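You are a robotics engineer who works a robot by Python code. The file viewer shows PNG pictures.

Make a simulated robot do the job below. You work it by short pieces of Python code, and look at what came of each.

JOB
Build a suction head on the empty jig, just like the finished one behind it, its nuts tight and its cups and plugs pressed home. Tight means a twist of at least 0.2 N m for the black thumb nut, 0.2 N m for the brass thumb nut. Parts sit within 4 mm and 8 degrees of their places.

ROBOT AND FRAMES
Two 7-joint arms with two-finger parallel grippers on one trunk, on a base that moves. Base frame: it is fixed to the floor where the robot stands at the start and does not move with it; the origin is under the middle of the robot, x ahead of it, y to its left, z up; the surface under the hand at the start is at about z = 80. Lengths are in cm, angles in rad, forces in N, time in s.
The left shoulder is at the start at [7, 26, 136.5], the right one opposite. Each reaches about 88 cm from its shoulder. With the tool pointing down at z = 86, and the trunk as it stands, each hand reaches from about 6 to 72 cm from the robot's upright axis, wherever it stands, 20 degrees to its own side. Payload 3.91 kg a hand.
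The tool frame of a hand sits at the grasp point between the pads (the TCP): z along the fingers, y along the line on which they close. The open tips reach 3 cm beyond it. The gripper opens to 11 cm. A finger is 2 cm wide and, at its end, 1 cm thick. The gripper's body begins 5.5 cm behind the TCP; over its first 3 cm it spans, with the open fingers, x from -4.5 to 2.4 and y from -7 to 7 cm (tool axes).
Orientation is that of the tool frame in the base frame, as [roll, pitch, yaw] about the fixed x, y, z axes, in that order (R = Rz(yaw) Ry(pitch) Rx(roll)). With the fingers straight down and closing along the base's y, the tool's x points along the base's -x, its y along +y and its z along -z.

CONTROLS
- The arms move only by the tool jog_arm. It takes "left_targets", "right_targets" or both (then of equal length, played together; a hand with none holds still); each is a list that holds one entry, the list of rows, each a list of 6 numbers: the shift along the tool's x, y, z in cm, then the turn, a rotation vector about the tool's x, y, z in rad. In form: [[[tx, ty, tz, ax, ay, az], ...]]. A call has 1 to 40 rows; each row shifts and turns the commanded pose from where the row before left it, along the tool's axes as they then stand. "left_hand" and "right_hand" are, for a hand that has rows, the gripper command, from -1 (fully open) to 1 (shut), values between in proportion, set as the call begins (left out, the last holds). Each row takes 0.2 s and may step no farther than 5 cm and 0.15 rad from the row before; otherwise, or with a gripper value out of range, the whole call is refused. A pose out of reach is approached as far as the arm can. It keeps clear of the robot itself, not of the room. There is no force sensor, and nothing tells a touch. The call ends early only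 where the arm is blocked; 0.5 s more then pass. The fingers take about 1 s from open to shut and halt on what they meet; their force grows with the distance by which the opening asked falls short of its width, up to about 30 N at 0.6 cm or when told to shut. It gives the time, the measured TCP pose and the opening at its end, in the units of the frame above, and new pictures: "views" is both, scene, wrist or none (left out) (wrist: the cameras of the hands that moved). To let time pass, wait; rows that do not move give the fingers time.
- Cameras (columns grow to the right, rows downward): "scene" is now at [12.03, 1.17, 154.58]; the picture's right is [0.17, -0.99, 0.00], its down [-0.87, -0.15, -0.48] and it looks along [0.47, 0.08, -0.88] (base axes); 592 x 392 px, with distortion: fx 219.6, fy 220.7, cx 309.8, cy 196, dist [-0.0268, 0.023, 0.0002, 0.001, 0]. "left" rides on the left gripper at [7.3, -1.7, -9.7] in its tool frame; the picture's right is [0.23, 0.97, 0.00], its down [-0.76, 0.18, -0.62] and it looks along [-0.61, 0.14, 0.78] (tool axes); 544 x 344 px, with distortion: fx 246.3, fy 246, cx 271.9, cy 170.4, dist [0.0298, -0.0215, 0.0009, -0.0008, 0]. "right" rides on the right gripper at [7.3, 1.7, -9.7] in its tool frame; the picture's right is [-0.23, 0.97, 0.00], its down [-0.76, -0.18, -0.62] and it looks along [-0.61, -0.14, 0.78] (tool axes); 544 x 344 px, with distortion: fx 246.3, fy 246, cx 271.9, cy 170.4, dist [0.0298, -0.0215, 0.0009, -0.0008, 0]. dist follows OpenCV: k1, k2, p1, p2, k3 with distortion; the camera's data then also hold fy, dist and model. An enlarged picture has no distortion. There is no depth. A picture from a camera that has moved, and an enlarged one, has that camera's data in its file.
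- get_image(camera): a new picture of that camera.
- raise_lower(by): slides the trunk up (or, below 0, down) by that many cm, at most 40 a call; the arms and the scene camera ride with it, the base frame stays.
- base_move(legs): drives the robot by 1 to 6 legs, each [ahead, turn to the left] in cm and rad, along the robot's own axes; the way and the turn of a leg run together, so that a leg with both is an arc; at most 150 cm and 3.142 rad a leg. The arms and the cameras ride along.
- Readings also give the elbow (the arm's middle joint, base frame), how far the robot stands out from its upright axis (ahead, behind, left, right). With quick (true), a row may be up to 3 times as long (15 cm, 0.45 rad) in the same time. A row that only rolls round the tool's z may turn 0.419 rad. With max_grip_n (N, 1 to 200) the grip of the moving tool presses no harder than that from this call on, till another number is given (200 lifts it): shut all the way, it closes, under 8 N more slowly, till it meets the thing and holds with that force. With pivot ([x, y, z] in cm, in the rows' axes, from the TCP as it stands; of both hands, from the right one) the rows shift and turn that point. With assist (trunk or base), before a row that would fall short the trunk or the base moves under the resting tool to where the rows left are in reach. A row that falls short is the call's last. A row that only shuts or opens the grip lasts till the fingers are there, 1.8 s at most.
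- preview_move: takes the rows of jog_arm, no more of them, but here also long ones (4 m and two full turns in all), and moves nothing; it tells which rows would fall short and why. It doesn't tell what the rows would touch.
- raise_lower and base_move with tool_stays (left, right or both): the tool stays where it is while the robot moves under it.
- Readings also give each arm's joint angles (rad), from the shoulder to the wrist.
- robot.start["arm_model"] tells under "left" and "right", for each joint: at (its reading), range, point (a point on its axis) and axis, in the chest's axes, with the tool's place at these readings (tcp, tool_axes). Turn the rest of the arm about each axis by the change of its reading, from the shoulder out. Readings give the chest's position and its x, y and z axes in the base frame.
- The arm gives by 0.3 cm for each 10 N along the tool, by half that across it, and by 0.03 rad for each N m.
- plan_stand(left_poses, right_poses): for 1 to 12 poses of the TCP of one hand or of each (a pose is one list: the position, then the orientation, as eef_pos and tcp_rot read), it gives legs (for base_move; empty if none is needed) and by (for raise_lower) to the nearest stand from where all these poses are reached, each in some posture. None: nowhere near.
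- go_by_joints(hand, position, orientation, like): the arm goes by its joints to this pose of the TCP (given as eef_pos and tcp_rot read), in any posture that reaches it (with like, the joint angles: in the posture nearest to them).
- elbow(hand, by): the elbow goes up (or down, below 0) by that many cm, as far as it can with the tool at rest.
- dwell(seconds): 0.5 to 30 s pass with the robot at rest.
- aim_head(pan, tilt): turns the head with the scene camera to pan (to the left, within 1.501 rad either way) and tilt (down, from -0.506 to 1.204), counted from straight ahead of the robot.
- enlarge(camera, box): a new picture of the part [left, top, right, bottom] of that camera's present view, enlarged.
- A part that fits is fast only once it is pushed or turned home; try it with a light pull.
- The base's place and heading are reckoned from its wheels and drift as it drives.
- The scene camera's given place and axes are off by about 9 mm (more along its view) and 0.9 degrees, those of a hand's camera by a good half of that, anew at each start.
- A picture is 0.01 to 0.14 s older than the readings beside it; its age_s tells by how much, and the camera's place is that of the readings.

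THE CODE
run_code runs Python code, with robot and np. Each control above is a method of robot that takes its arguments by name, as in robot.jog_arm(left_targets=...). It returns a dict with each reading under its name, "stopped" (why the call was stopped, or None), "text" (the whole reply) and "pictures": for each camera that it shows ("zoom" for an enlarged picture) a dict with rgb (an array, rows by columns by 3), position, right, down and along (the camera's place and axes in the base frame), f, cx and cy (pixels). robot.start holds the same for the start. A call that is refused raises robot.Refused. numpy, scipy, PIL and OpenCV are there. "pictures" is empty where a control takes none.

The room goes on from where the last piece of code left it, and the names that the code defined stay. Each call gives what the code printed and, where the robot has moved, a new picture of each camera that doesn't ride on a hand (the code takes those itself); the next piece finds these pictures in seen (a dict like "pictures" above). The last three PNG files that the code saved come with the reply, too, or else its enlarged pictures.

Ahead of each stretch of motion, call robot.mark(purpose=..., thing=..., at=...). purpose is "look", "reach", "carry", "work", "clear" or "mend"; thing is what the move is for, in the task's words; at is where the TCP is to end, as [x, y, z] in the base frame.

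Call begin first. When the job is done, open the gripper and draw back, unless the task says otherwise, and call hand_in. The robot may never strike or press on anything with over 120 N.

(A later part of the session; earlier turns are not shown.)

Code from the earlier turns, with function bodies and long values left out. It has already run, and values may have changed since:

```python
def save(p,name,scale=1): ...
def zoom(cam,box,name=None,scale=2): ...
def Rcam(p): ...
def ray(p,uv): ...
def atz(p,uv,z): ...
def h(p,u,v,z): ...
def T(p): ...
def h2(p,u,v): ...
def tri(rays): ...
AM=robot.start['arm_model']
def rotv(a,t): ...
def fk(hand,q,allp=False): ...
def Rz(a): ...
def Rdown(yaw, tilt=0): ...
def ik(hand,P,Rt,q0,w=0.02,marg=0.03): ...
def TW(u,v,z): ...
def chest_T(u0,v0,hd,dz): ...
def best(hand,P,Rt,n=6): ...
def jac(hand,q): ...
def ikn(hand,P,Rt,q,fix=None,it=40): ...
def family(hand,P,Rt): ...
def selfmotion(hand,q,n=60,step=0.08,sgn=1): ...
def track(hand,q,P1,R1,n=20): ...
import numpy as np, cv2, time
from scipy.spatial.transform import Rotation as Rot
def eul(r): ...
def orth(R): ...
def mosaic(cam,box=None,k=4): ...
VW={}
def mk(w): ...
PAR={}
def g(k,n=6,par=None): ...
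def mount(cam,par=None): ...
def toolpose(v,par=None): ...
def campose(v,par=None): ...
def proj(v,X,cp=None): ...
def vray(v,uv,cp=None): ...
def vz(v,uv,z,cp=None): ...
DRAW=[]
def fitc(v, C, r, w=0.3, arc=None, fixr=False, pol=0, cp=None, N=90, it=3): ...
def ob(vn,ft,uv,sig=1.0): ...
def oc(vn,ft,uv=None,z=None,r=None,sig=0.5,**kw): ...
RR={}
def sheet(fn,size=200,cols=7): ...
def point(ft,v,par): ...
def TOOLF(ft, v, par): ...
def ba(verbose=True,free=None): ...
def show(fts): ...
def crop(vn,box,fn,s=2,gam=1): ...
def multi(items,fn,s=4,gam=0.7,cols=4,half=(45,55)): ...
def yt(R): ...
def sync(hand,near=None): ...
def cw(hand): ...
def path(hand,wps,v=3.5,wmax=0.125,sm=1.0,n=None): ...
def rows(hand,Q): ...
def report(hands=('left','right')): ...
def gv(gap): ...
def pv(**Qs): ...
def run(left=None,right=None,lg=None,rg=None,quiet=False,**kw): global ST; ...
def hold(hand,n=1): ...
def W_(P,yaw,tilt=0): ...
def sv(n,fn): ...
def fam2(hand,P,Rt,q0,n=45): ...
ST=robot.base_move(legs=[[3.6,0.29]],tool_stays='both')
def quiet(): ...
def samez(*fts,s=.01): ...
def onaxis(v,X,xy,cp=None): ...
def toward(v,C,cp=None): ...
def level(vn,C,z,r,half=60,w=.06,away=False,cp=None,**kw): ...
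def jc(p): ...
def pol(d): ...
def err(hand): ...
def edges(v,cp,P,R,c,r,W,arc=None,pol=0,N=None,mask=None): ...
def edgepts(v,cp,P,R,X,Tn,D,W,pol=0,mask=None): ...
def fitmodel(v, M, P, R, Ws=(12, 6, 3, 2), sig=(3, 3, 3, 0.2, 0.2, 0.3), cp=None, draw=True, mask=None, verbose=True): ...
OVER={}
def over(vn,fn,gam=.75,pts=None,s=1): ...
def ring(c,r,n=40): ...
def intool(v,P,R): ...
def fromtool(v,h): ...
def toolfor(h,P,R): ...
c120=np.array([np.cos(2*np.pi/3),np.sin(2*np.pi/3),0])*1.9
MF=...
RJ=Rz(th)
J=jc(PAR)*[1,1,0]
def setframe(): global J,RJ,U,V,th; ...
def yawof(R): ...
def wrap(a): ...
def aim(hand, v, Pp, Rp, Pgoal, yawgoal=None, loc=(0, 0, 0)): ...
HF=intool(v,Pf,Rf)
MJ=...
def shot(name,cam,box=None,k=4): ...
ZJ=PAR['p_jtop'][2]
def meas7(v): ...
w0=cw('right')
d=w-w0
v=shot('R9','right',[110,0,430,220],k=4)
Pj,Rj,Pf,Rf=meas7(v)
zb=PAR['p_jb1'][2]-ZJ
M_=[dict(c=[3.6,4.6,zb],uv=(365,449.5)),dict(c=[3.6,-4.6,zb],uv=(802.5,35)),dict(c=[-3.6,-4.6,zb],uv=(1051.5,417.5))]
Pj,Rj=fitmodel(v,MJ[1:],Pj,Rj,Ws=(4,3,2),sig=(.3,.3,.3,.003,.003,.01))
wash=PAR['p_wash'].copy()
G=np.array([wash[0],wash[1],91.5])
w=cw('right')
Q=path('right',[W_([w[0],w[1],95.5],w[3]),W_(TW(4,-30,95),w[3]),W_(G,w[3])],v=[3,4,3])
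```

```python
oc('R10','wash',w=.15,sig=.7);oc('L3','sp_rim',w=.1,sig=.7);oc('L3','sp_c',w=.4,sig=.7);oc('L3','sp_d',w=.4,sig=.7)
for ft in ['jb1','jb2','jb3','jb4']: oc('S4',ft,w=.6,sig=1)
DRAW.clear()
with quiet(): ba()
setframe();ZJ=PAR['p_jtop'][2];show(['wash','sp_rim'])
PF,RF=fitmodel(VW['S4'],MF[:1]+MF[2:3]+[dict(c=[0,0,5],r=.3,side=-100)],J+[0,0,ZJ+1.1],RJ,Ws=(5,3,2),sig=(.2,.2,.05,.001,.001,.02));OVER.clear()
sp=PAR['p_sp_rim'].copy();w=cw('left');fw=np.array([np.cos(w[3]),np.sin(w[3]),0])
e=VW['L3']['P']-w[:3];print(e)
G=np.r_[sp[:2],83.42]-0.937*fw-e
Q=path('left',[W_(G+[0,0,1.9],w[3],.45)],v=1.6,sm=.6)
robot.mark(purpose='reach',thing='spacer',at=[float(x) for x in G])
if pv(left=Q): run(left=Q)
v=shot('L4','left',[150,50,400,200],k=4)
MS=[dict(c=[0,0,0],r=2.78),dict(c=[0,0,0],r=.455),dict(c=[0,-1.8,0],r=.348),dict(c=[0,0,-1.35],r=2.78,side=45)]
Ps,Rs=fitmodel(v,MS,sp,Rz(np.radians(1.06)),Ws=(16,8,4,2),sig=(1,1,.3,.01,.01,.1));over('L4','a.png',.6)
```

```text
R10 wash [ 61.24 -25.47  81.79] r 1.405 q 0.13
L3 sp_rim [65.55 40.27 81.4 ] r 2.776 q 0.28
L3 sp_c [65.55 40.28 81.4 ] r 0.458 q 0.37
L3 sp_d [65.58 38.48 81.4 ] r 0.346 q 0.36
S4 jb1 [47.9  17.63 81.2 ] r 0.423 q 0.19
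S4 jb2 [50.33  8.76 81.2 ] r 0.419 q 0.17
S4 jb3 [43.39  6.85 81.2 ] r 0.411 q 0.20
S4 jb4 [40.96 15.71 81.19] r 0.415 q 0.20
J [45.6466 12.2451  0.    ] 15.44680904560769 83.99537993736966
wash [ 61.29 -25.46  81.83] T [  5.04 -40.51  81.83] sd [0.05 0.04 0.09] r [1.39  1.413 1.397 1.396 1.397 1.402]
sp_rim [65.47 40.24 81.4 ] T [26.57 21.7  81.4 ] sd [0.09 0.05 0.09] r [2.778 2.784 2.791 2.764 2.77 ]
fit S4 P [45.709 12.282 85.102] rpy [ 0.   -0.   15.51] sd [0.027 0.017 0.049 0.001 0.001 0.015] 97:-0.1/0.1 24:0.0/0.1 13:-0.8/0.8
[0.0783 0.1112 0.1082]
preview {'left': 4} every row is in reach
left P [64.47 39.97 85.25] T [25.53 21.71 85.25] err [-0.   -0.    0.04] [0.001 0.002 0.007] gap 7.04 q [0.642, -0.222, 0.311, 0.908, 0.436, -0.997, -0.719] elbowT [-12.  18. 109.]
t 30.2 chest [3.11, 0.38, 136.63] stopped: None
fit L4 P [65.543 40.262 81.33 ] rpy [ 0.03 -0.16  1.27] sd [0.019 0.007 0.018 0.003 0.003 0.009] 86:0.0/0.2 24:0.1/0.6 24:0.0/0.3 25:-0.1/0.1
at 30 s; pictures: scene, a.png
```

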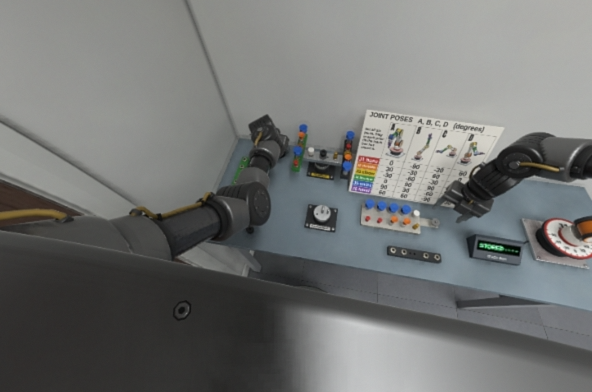

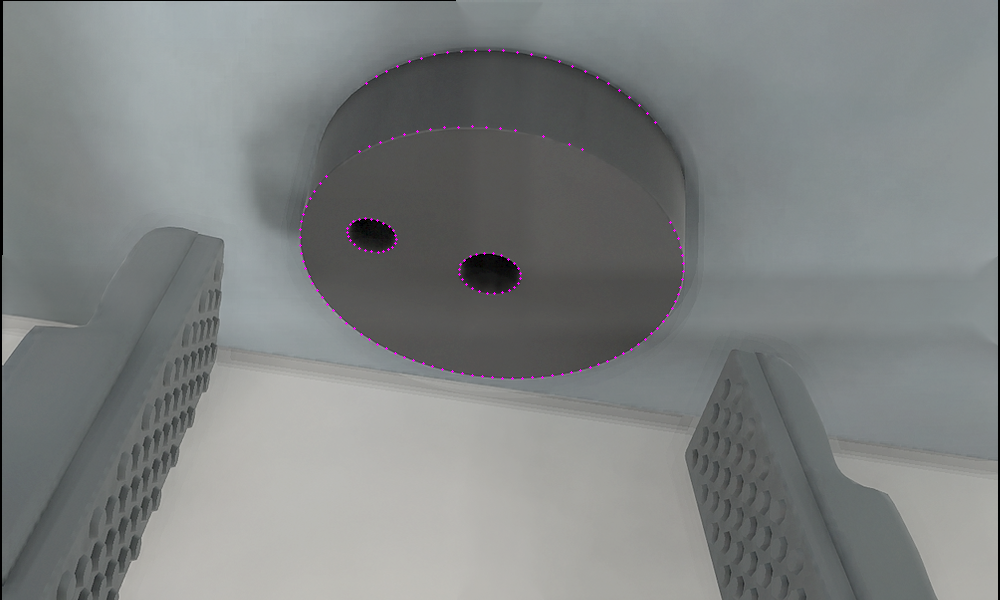

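```python
Pt,Rt=toolpose(v);w=cw('left');G=np.r_[Ps[:2],Ps[2]-1.35+3.42]-0.937*fw
w[:3]+=(G-Pt)*[.8,.8,1];print(G-Pt)
run(left=path('left',[w],v=1.1,sm=.5))
run(left=hold('left'),lg=1)
v=shot('L5','left',[150,50,400,200],k=4)
Ps,Rs=fitmodel(v,MS,Ps,Rs,Ws=(16,8,4,2),sig=(1,1,.3,.02,.02,.1));over('L5','a.png',.6)
HS=intool(v,Ps,Rs);print(HS[0])
Pt,Rt=toolfor(HS,PF+[0,0,1.35],RF);print(Pt,yt(Rt));yp=yt(Rt)[0]
w=cw('left')
Q=path('left',[W_(w[:3]+[0,0,3],w[3],.45),W_(TW(14,21.7,93),w[3],.45),W_(TW(3,15,97),yp-.08,.45),W_(Pt+[0,0,8.4],yp,.45)],v=[2,3.2,3.2,2.6])
pv(left=Q)
```

```text
[ 0.1222  0.1043 -1.9072]
left P [64.63 40.17 83.49] T [25.74 21.86 83.49] err [0.06 0.12 0.19] [0.001 0.002 0.007] gap 7.04 q [0.658, -0.209, 0.342, 0.819, 0.387, -0.925, -0.691] elbowT [-12.  19. 109.]
t 31.1 chest [3.11, 0.41, 136.63] stopped: None
left P [64.67 40.19 83.48] T [25.78 21.87 83.48] err [0.1  0.14 0.18] [0.    0.003 0.002] gap 5.48 q [0.66, -0.208, 0.344, 0.815, 0.386, -0.925, -0.689] elbowT [-12.  19. 109.]
t 32.4 chest [3.12, 0.39, 136.63] stopped: None
fit L5 P [65.609 40.337 81.347] rpy [-0.05 -0.14  1.22] sd [0.023 0.009 0.017 0.003 0.003 0.01 ] 88:-0.0/0.3 24:0.0/0.3 24:-0.2/0.3 25:-0.0/0.2
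[0.0819 0.0029 2.2789]
[44.8795 11.9081 88.5434] (np.float64(0.41799736377443175), np.float64(0.4461899949310257))
preview {'left': 18} every row is in reach
at 32 s; pictures: scene, a.png
```

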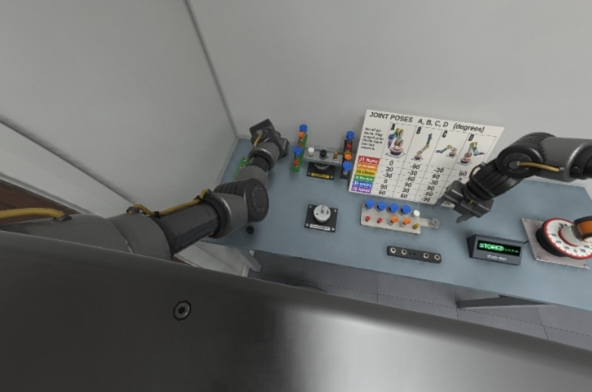

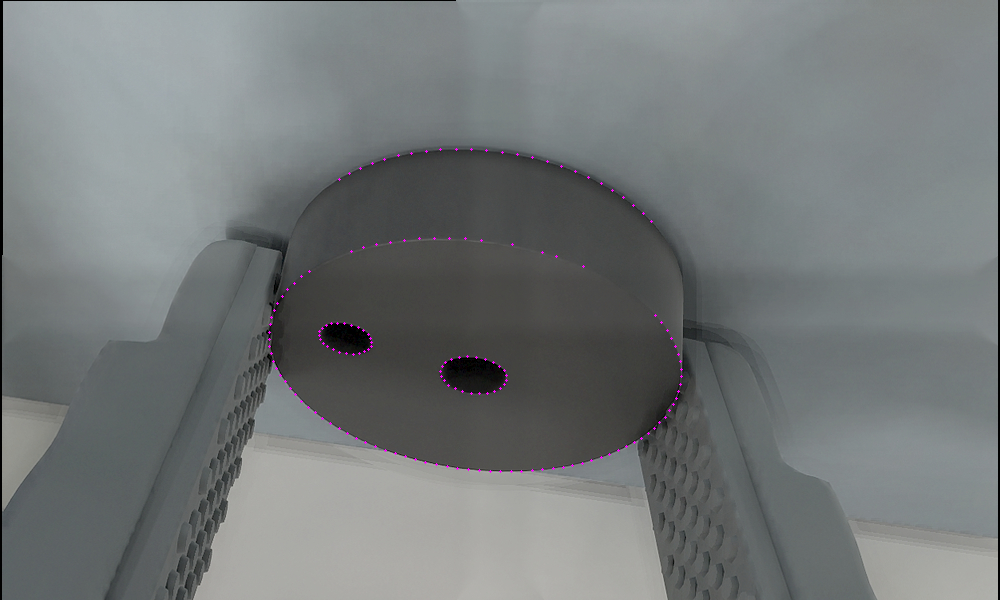

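```python
Q=path('left',[W_(w[:3]+[0,0,3],w[3],.45),W_(TW(14,21.7,93),w[3],.45),W_(TW(3,15,96),yp-.08,.45),W_(Pt+[0,0,6.4]-[.06,.1,.1],yp,.45)],v=[2,3.2,3.2,2.4])
Q=np.vstack([Q,Q[-1:]])
robot.mark(purpose='carry',thing='spacer',at=[float(x) for x in Pt])
run(left=Q)
v=shot('L6','left',[130,0,420,200],k=4);sv('L6','b.png')
Ps,Rs=fitmodel(v,MS,*fromtool(v,HS),Ws=(6,4,2));print(intool(v,Ps,Rs)[0],HS[0])
pts=np.vstack([ring(PF,2.785,60),ring(PF+RF@c120,.35,16),ring(PF+RF@[0,-1.8,0],.3,16),ring(PF,.4,16)])
over('L6','a.png',.7,proj(v,pts))
```

```text
STOPPED time_s: 35.2
left_eef_pos: [46.85, 29.19, 95.15]
left_tcp_rot: [-3.134, 0.453, -2.84]
left_finger_gap: 5.48
left_joint angles: [0.387, 0.332, -0.958, 1.951, 1.019, -1.721, 0.017]
left_elbow: [15.44, 40.88, 103.68]
right_eef_pos: [61.57, -25.4, 91.23]
right_tcp_rot: [3.14, -0.003, -0.203]
right_finger_gap: 7.01
right_joint angles: [1.47, 0.787, -2.145, 1.546, -0.923, -0.061, -0.351]
right_elbow: [49.87, -40.08, 132.21]
left joints allow a turn about the tool's z of: [4.014, -3.142]
trunk travel left (down, up): [-87.8, 6.2]
robot x, y, heading: [3.01, 0.7, 0.256]
stands out: [58.3, 28.4, 43.3, 59.3]
chest position: [3.28, 0.35, 136.84]
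chest axes: [[0.9676, 0.2523, -0.0002], [-0.2523, 0.9676, 0.0004], [0.0003, -0.0004, 1.0]]
head pan, tilt: [0.166, 1.075]
stopped in row 12 (left hand): the arm was blocked; the commanded pose is now the measured one
left P [46.85 29.19 95.15] T [ 5.67 16.01 95.15] err [ 2.03 17.38  0.31] [-0.005 -0.005 -0.12 ] gap 5.48 q [0.387, 0.332, -0.958, 1.951, 1.019, -1.721, 0.017] elbowT [-21.  36. 104.]
t 35.2 chest [3.28, 0.35, 136.84] stopped: stopped in row 12 (left hand): the arm was blocked; the commanded pose is now the measured one
fit L6 P [47.711 29.503 93.171] rpy [-0.38 -0.25  8.26] sd [0.025 0.012 0.021 0.004 0.004 0.011] 88:-0.0/0.5 24:-0.1/0.2 24:-0.0/0.3 25:-0.0/0.1
[0.0655 0.0028 2.2763] [0.0819 0.0029 2.2789]
at 35 s; pictures: scene, b.png, a.png
```

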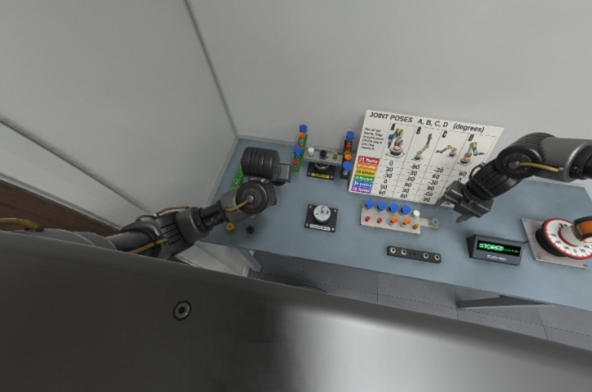

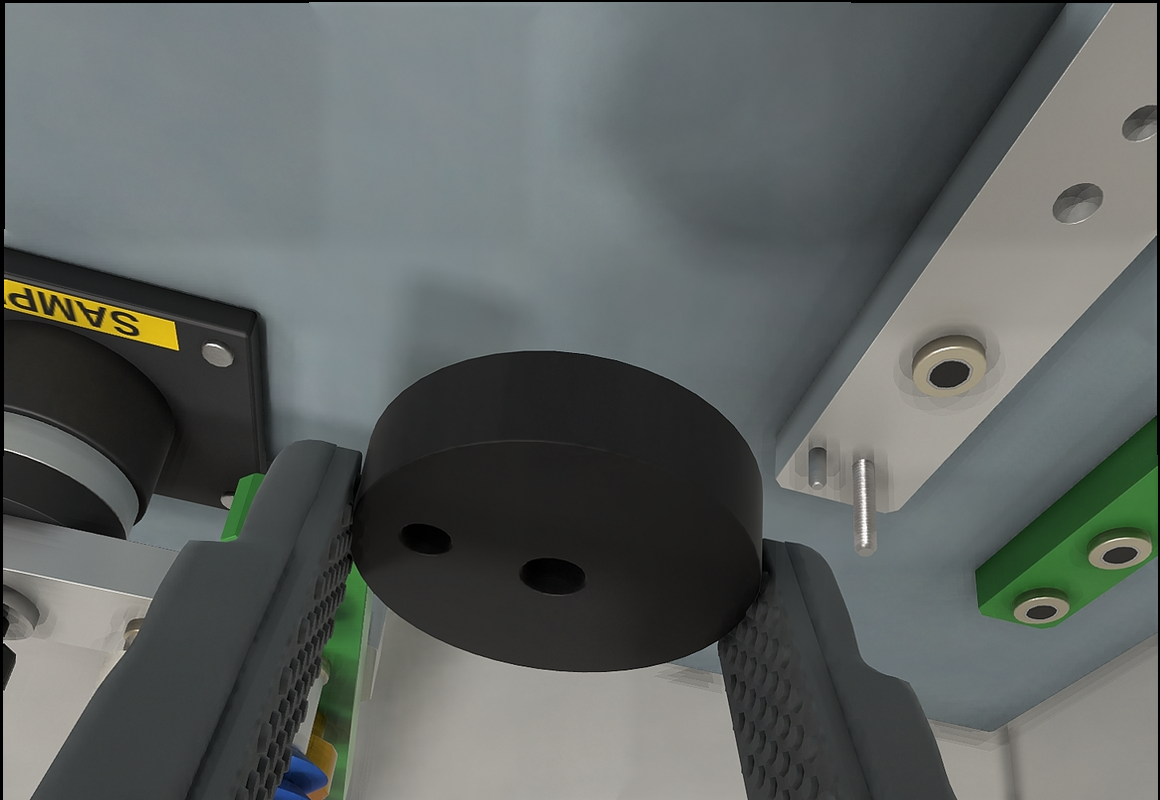

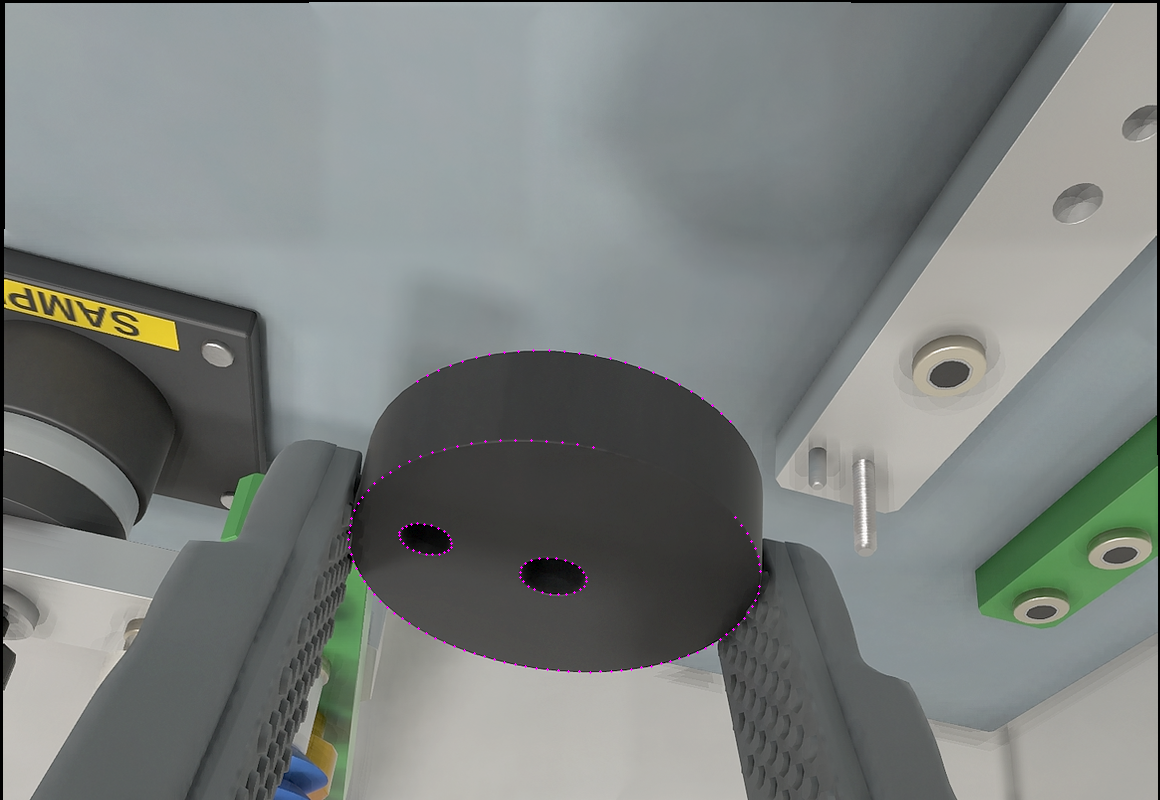

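```python
Qblk=Q.copy();sync('left');print(cw('left'))
p=zoom('scene',[20,130,260,290],'a.png')
Rc=np.array(ST['chest axes']).T;cc=np.array([3.2,.4,136.7])
def trackQ(hand,q,w0,Q,mode,sub=6):
    rg=np.array(AM[hand]['range']);mid=rg.mean(1);hw=(rg[:,1]-rg[:,0])/2;q=np.array(q,float);out=[];prev=w0
    for w in Q:
        for s in np.linspace(0,1,sub+1)[1:]:
            ww=prev+(w-prev)*s;P=Rc.T@(ww[:3]-cc);Rt=Rc.T@Rdown(ww[3],ww[4])
            for it in range(2):
                p_,R,pts,Jm=jac(hand,q);e=np.r_[P-p_,20*Rot.from_matrix(Rt@R.T).as_rotvec()]
                q=q+mode(q,Jm,e,mid,hw,it)
        prev=w;out.append(q.copy())
    return np.array(out)
def plain(q,Jm,e,mid,hw,it): return Jm.T@np.linalg.solve(Jm@Jm.T+.01*np.eye(6),e)
def wln(q,Jm,e,mid,hw,it):
    x=np.clip((q-mid)/hw,-.999,.999);gr=np.abs(2*x/(1-x*x)**2/hw);d=plain(q,Jm,e,mid,hw,it)
    Wi=1/np.where(d*x>0,1+gr,1);return Wi*(Jm.T@np.linalg.solve((Jm*Wi)@Jm.T+.01*np.eye(6),e))
q0=[0.66,-0.208,0.344,0.815,0.386,-0.925,-0.689]
for m in (plain,wln):
    qs=trackQ('left',q0,VW['L5']['cmd'],Qblk,m);print(m.__name__)
    for i in [5,8,10,11,12,15,18]: print('  ',i,T(Qblk[i,:3]).round(1),qs[i].round(2),T(cc+Rc@fk('left',qs[i],True)[2][3]).round(0))
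```

```text
[46.85   29.19   95.15    0.2983  0.453 ]
plain
   5 [16.5 21.7 91.6] [ 0.37 -0.16 -0.04  1.52  0.79 -1.4  -0.84] [-20.  19. 103.]
   8 [ 8.6 18.4 94.5] [ 0.33  0.21 -0.71  1.84  1.12 -1.66 -0.39] [-22.  32. 102.]
   10 [ 3.6 15.2 95.8] [ 0.5   0.41 -1.19  2.01  1.06 -1.78  0.23] [-18.  38. 106.]
   11 [ 2.5 13.2 95.9] [ 0.55  0.41 -1.3   2.03  1.   -1.81  0.4 ] [-17.  38. 107.]
   12 [ 2.  10.9 95.7] [ 0.59  0.37 -1.37  2.01  0.97 -1.82  0.51] [-16.  36. 107.]
   15 [ 0.2  4.2 95.2] [ 0.67  0.23 -1.52  1.92  0.9  -1.87  0.76] [-13.  31. 107.]
   18 [-0.9 -0.2 94.8] [ 0.7   0.12 -1.58  1.84  0.88 -1.9   0.86] [-12.  27. 108.]
wln
   5 [16.5 21.7 91.6] [ 0.36 -0.14 -0.05  1.53  0.72 -1.41 -0.75] [-21.  20. 103.]
   8 [ 8.6 18.4 94.5] [ 0.28  0.19 -0.61  1.86  0.87 -1.64 -0.24] [-24.  31. 101.]
   10 [ 3.6 15.2 95.8] [ 0.38  0.38 -0.99  2.03  0.77 -1.76  0.33] [-22.  37. 104.]
   11 [ 2.5 13.2 95.9] [ 0.43  0.38 -1.09  2.04  0.7  -1.78  0.5 ] [-20.  37. 104.]
   12 [ 2.  10.9 95.7] [ 0.46  0.35 -1.15  2.03  0.65 -1.79  0.62] [-19.  36. 105.]
   15 [ 0.2  4.2 95.2] [ 0.54  0.23 -1.3   1.94  0.53 -1.84  0.9 ] [-17.  31. 105.]
   18 [-0.9 -0.2 94.8] [ 0.57  0.13 -1.36  1.86  0.48 -1.86  1.04] [-16.  27. 105.]
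at 35 s; pictures: a.png
```

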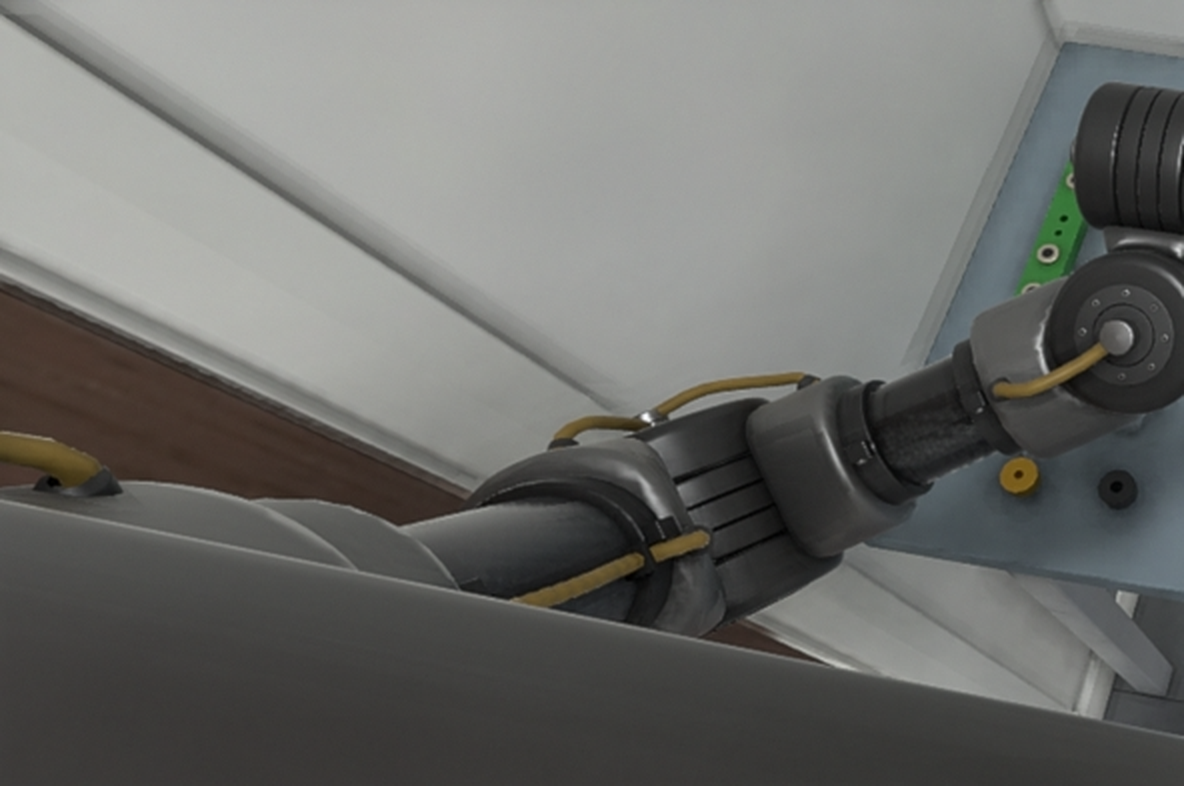

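```python
def predict(hand,Q,q=None,w0=None,verbose=True,step=0):
    global Rc,cc
    out=[]
    for m in (plain,wln):
        qs=trackQ(hand,ST[hand+'_joint angles'] if q is None else q,cw(hand) if w0 is None else w0,Q,m,sub=3)
        pts=np.array([[T(cc+Rc@p) for p in fk(hand,x,True)[2][[3,4,5]]] for x in qs]);rg=np.array(AM[hand]['range'])
        mg=np.minimum(qs-rg[:,0],rg[:,1]-qs).min(0);out.append(qs[-1])
        if verbose: print('  %s %-5s elbow v max %.1f zmin %.0f wrist vmax %.1f end elbow'%(hand,m.__name__,pts[:,0,1].max(),pts[:,0,2].min(),pts[:,1:,1].max()),pts[-1,0].round(0),'q',qs[-1].round(2),'margin j%d %.2f'%(mg.argmin()+1,mg.min()))
        if step: print('     ',pts[::step,0,1].round(1))
    return out
w=cw('left');goal=W_(Pt+[0,0,6.4],yp,.45)
for wps in ([W_(TW(6,8,95.2),w[3]+.05,.45),goal],[W_(TW(7,6,95.2),w[3]+.03,.45),goal],[goal]):
    Q=path('left',wps,v=2.6);predict('left',Q,step=1)
q=np.array(ST['left_joint angles'])
for qq in selfmotion('left',q,30,sgn=1)[::4]: print('   ',qq.round(2),T(cc+Rc@fk('left',qq,True)[2][3]).round(1))
```

```text
left plain elbow v max 35.5 zmin 104 wrist vmax 15.6 end elbow [-12.  27. 108.] q [ 0.71  0.12 -1.6   1.84  0.91 -1.9   0.84] margin j6 0.10
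      [35.5 34.6 33.1 31.6 30.9 30.  28.7 27.3 27. ]
  left wln   elbow v max 35.5 zmin 104 wrist vmax 15.6 end elbow [-14.  27. 106.] q [ 0.62  0.13 -1.44  1.86  0.63 -1.87  0.96] margin j6 0.13
      [35.5 34.5 33.1 31.6 30.9 30.1 29.  27.7 27.5]
  left plain elbow v max 35.5 zmin 104 wrist vmax 15.6 end elbow [-12.  27. 108.] q [ 0.72  0.12 -1.61  1.83  0.94 -1.91  0.83] margin j6 0.10
      [35.5 34.4 32.9 31.1 29.4 29.1 28.8 28.  27.1 26.9]
  left wln   elbow v max 35.5 zmin 104 wrist vmax 15.6 end elbow [-14.  27. 106.] q [ 0.63  0.13 -1.46  1.86  0.67 -1.88  0.95] margin j6 0.13
      [35.5 34.4 32.8 31.1 29.4 29.2 29.  28.4 27.6 27.5]
  left plain elbow v max 35.7 zmin 104 wrist vmax 15.7 end elbow [-13.  27. 107.] q [ 0.69  0.13 -1.57  1.84  0.86 -1.9   0.87] margin j6 0.11
      [35.7 35.7 35.3 34.3 32.9 31.2 29.2 27.4 27.1]
  left wln   elbow v max 35.7 zmin 104 wrist vmax 15.7 end elbow [-15.  28. 106.] q [ 0.61  0.13 -1.42  1.86  0.6  -1.87  0.98] margin j6 0.14
      [35.6 35.7 35.2 34.2 32.9 31.3 29.5 27.8 27.5]
    [ 0.37  0.32 -0.92  1.96  0.96 -1.71  0.04] [-21.7  35.3 103.2]
    [ 0.29  0.29 -0.78  1.97  0.71 -1.69  0.16] [-23.8  34.3 102.1]
    [ 0.24  0.24 -0.65  1.98  0.45 -1.68  0.28] [-25.5  33.  101.2]
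    [ 0.19  0.19 -0.52  1.99  0.19 -1.67  0.4 ] [-26.9  31.4 100.5]
    [ 0.16  0.13 -0.4   1.99 -0.06 -1.67  0.53] [-27.9  29.5 100. ]
    [ 0.14  0.07 -0.28  1.99 -0.32 -1.68  0.65] [-28.4  27.4  99.7]
    [ 0.14 -0.   -0.16  1.98 -0.58 -1.69  0.77] [-28.5  25.1  99.7]
    [ 0.15 -0.08 -0.04  1.96 -0.84 -1.7   0.89] [-28.2  22.6  99.9]
at 35 s; pictures: none, as the robot has not moved
```

```python
Q=path('left',[W_(TW(6,8,95.2),w[3]+.05,.45),goal],v=2.4);Q=np.vstack([Q,Q[-1:]])
robot.mark(purpose='carry',thing='spacer',at=[float(x) for x in Pt])
if pv(left=Q): run(left=Q)
v=shot('L7','left',[130,0,420,200],k=4)
Ps,Rs=fitmodel(v,MS,*fromtool(v,HS),Ws=(6,4,2));print(intool(v,Ps,Rs)[0],HS[0])
pts=np.vstack([ring(PF,2.785,60),ring(PF+RF@c120,.35,16),ring(PF+RF@[0,-1.8,0],.3,16),ring(PF,.4,16)])
over('L7','a.png',.7,proj(v,pts))
```

```text
preview {'left': 11} every row is in reach
left P [44.85 12.13 95.11] T [-0.8   0.1  95.11] err [-0.03  0.22  0.17] [ 0.002 -0.    -0.002] gap 5.48 q [0.703, 0.127, -1.587, 1.841, 0.899, -1.902, 0.843] elbowT [-12.  27. 108.]
t 37.5 chest [3.27, 0.37, 136.84] stopped: None
fit L7 P [45.67  12.474 92.985] rpy [-0.22  0.23 14.21] sd [0.022 0.014 0.02  0.004 0.004 0.01 ] 93:0.0/0.6 24:-0.1/0.6 24:0.0/0.2 24:-0.2/0.3
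[0.0813 0.0001 2.24  ] [0.0819 0.0029 2.2789]
at 38 s; pictures: scene, a.png
```

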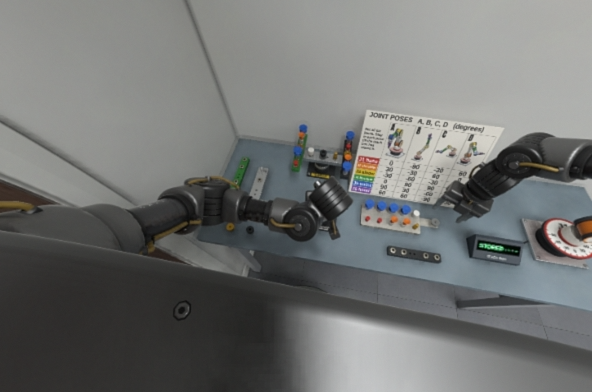

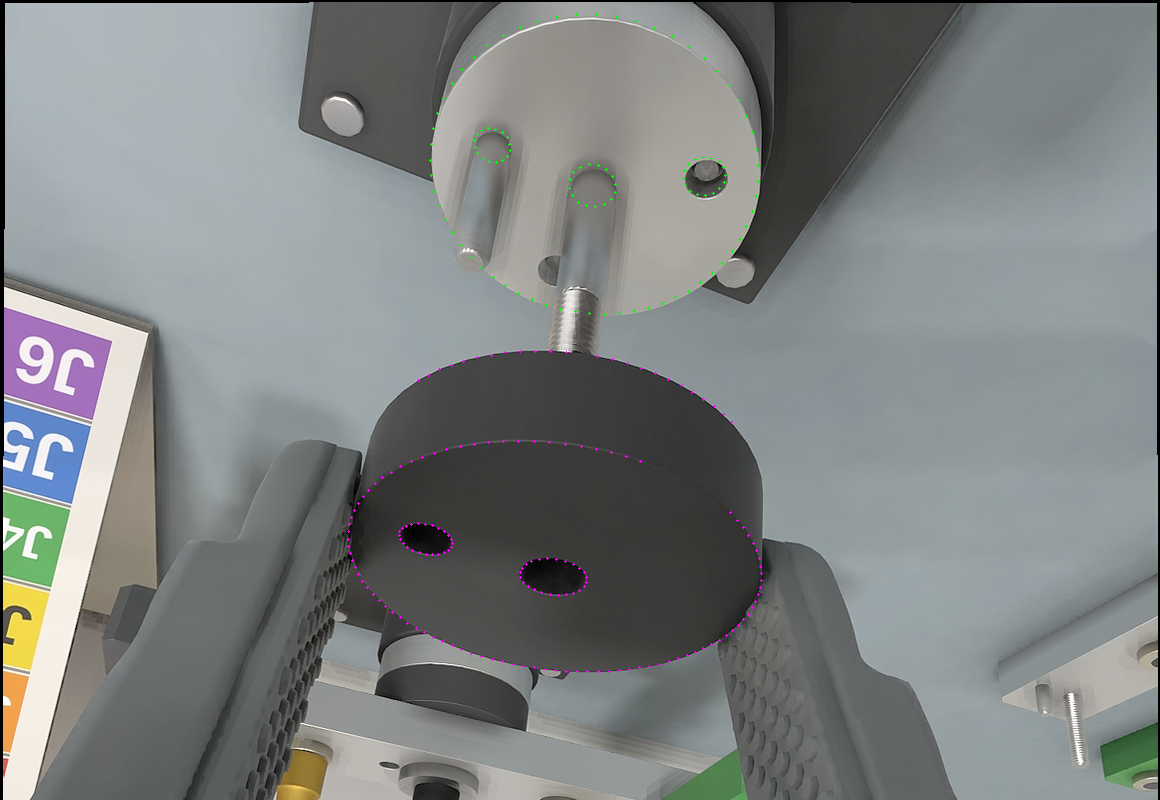

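```python
MFt=[dict(c=[0,0,0],r=2.785),dict(c=c120,r=.35),dict(c=[0,-1.8,2.7],r=.18,side=-110)]
def notnear(v,P,R,M3,pad=6):
    # mask out picture points inside the convex hull of the projected 3D points M3
    hull=cv2.convexHull(proj(v,np.array(M3)@R.T+P).astype(np.float32))
    return lambda uv: np.array([cv2.pointPolygonTest(hull,(float(a),float(b)),True)<-pad for a,b in uv])
HS=(np.array([.076,.002,2.265]),HS[1])
def measS(v,M=MFt):
    Ps,Rs=fromtool(v,HS);mk_=notnear(v,Ps,Rs,np.vstack([ring([0,0,0],2.8),ring([0,0,-1.35],2.8)]))
    Pq,Rq=fitmodel(v,M,PF,RF,Ws=(12,6,3,2),sig=(.3,.3,.3,.002,.002,.02),mask=mk_);return Ps,Rs,Pq,Rq
Ps,Rs,Pq,Rq=measS(v);over('L7','a.png')
w=aim('left',v,Ps,Rs,Pq+[0,0,5.25],yawof(Rq),loc=(0,0,-1.35))
w0=cw('left');run(left=np.array([w0+(w-w0)*[1,1,.6,1,1],w,w]))
v=shot('L8','left',[130,0,420,200],k=4)
Ps,Rs,Pq,Rq=measS(v);fitmodel(v,MS,Ps,Rs,Ws=(4,2));over('L8','b.png')
w=aim('left',v,Ps,Rs,Pq+[0,0,5],yawof(Rq),loc=(0,0,-1.35))
```

```text
fit L7 P [45.708 12.318 85.14 ] rpy [-0.01  0.05 15.62] sd [0.018 0.013 0.029 0.002 0.002 0.006] 88:0.2/0.5 24:-0.0/0.1 14:-1.1/1.1
offset of part [ 0.019 -0.166 -1.225] yaw 0.26 deg
left P [44.95 12.07 93.71] T [-0.72  0.02 93.71] err [ 0.05  0.33 -0.01] [-0.003  0.001 -0.   ] gap 5.48 q [0.675, 0.12, -1.581, 1.806, 0.902, -1.868, 0.838] elbowT [-13.  27. 107.]
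t 38.4 chest [3.26, 0.4, 136.84] stopped: None
fit L8 P [45.833 12.331 85.163] rpy [-0.01  0.03 15.8 ] sd [0.018 0.013 0.028 0.002 0.002 0.006] 78:0.3/0.8 24:0.1/0.1 14:-0.6/0.6
fit L8 P [45.747 12.373 91.671] rpy [-0.38  0.28 14.68] sd [0.023 0.014 0.02  0.004 0.004 0.011] 92:0.0/0.6 24:-0.2/0.6 24:0.0/0.2 25:-0.2/0.3
offset of part [ 0.068 -0.047 -0.138] yaw -0.01 deg
at 38 s; pictures: scene, a.png, b.png
```

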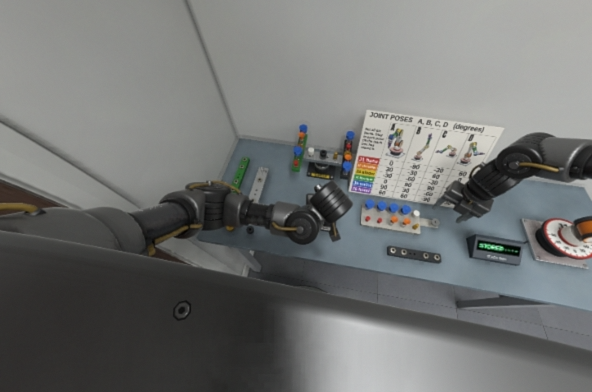

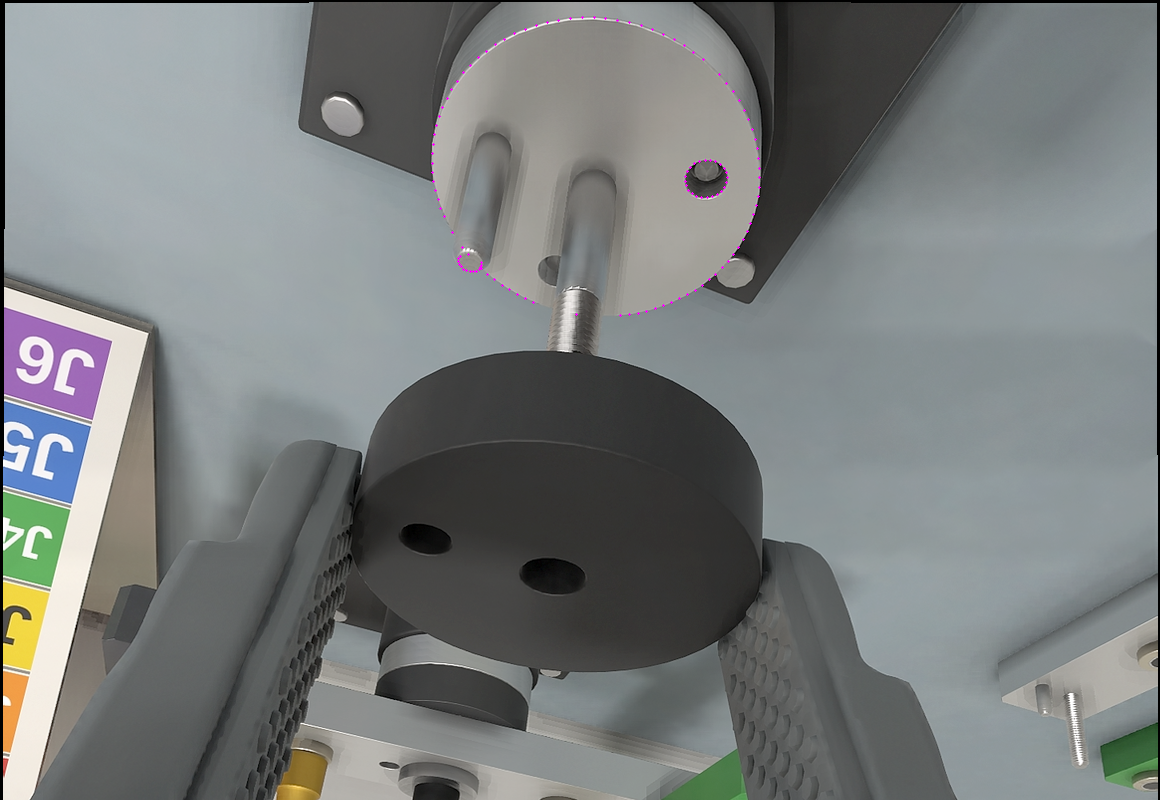

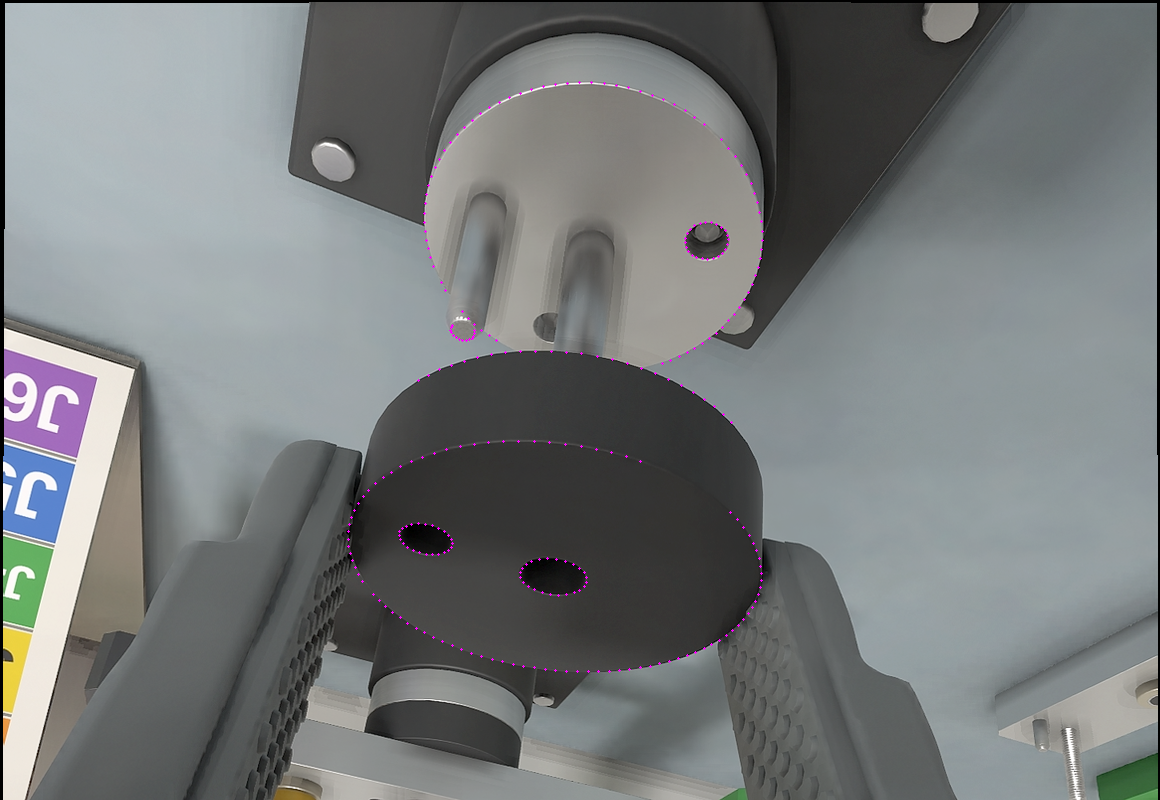

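```python
w0=cw('left');d=w-w0;d[:2]*=.7;w1=w0+d;e0=v['P']-w0[:3]
run(left=np.array([w1+[0,0,.05,0,0],w1+[0,0,-.35,0,0],w1+[0,0,-.75,0,0]]))
if err('left')[2]-e0[2]<.35:
    w2=w1+[0,0,-5.1,0,0];run(left=path('left',[w2],v=.9,sm=.5))
v=shot('L9','left',[130,0,420,200],k=4)
Ps,Rs=fitmodel(v,MS[:1]+MS[3:],*fromtool(v,HS),Ws=(6,4,2),sig=(.3,.3,.3,.05,.05,.001));print(intool(v,Ps,Rs)[0],HS[0]);over('L9','a.png')
```

```text
left P [44.97 11.9  92.88] T [-0.74 -0.15 92.88] err [0.02 0.19 0.05] [-0.003  0.001  0.   ] gap 5.48 q [0.653, 0.12, -1.569, 1.785, 0.904, -1.84, 0.82] elbowT [-14.  27. 107.]
t 39.4 chest [3.26, 0.38, 136.84] stopped: None
left P [44.73 11.92 88.7 ] T [-0.97 -0.07 88.7 ] err [-0.22  0.21  0.22] [-0.004  0.    -0.   ] gap 5.48 q [0.539, 0.099, -1.503, 1.669, 0.901, -1.695, 0.75] elbowT [-17.  26. 104.]
t 40.9 chest [3.25, 0.38, 136.84] stopped: None
fit L9 P [45.577 12.265 86.663] rpy [-0.39  0.37 15.78] sd [0.023 0.016 0.021 0.004 0.004 0.001] 93:0.1/0.5 25:-0.1/0.3
[0.0894 0.0038 2.2217] [0.076 0.002 2.265]
at 41 s; pictures: scene, a.png
```

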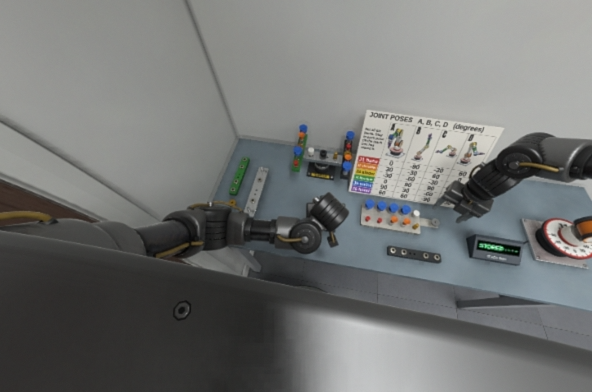

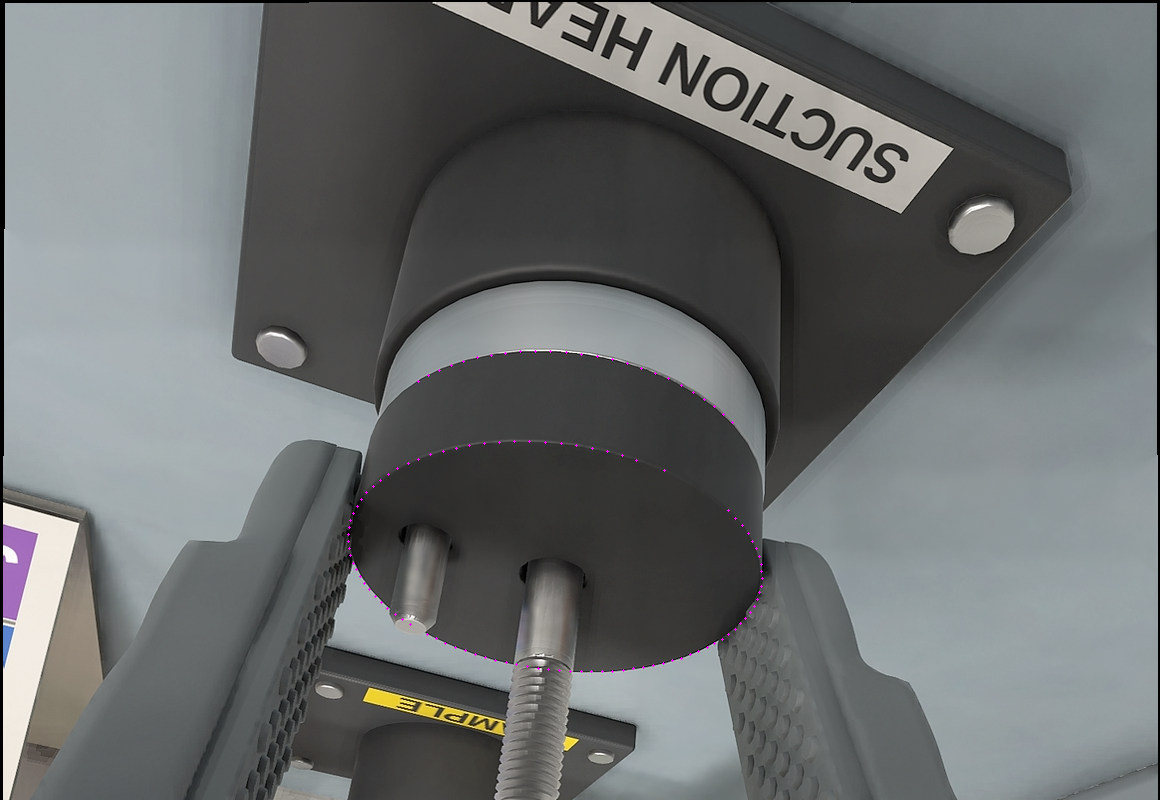

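```python
shot('S5','scene',[215,150,305,245],k=6);sv('S5','a.png')
for ft,z,rad,w_,lst in [('b_pf',None,None,.3,[('L6',(949,373)),('S5',None)]),('b_c',81.6,.45,.3,[('S0',(271,516)),('L6',(1078,203))]),('b_d',81.6,.35,.3,[('S0',(268,542))]),('b_pn',81.95,.45,.3,[('S0',(261,580))]),('g3',81.95,.85,.2,[('S0',(129,491)),('S1',(93,427))]),('g4',81.95,.85,.2,[('S0',(119,543)),('S1',(74,475))]),('n1',81.8,.33,.4,[('S0',(132,621))]),('n2',81.8,.33,.4,[('S0',(151,767))]),('nb',81.8,.43,.4,[('S0',(280,752))])]:
    for vn,uv in lst: oc(vn,ft,uv,z,rad,w=w_)
oc('L6','g1',(1041,609),w=.2,sig=2);oc('L6','g2',(1119,553),w=.2,sig=2)
for ft in ['b_c','b_d','b_pn','g3','g4','g2','g1','g_c','g_d','n1','nb']: oc('S5',ft,w=.5 if RR[ft]<.6 else .2)
sheet('b.png',150,9)
multi([('L6',(845,500)),('L7',(1060,730)),('L0',(885,190)),('S0',(290,385)),('S0',(260,640)),('L6',(1130,125))],'c.png',s=4,half=(60,65),cols=3)
```

```text
L6 b_pf [49.58 40.1  81.99] r 0.451 q 0.22
S5 b_pf [49.51 40.08 81.99] r 0.433 q 0.17
S0 b_c [45.03 38.83 81.6 ] r 0.448 q 0.17
L6 b_c [45.11 38.83 81.6 ] r 0.462 q 0.19
S0 b_d [43.3  38.34 81.6 ] r 0.330 q 0.16
S0 b_pn [40.64 37.67 81.95] r 0.448 q 0.16
S0 g3 [44.81 47.8  81.95] r 0.847 q 0.19
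S1 g3 [44.82 47.81 81.95] r 0.844 q 0.25
S0 g4 [41.33 46.84 81.95] r 0.845 q 0.17
S1 g4 [41.34 46.85 81.95] r 0.843 q 0.15
S0 n1 [36.7  44.02 81.8 ] r 0.315 q 0.15
S0 n2 [28.59 39.29 81.8 ] r 0.322 q 0.12
S0 nb [30.75 32.63 81.8 ] r 0.441 q 0.15
L6 g1 [55.33 50.76 81.92] r 0.846 q 0.24
L6 g2 [51.85 49.79 81.92] r 0.845 q 0.22
S5 b_c [45.04 38.83 81.6 ] r 0.448 q 0.19
S5 b_d [43.31 38.34 81.6 ] r 0.336 q 0.16
S5 b_pn [40.64 37.67 81.95] r 0.444 q 0.20
S5 g3 [44.83 47.81 81.95] r 0.841 q 0.23
S5 g4 [41.35 46.84 81.95] r 0.842 q 0.18
S5 g2 [51.79 49.74 81.92] r 0.846 q 0.24
S5 g1 [55.27 50.7  81.92] r 0.847 q 0.21
S5 g_c [48.31 48.78 81.54] r 0.331 q 0.14
S5 g_d [46.95 48.41 81.54] r 0.277 q 0.16
S5 n1 [36.68 44.01 81.8 ] r 0.315 q 0.17
S5 nb [30.64 33.1  81.8 ] r 0.524 q 0.42
at 41 s; pictures: a.png, b.png, c.png
```

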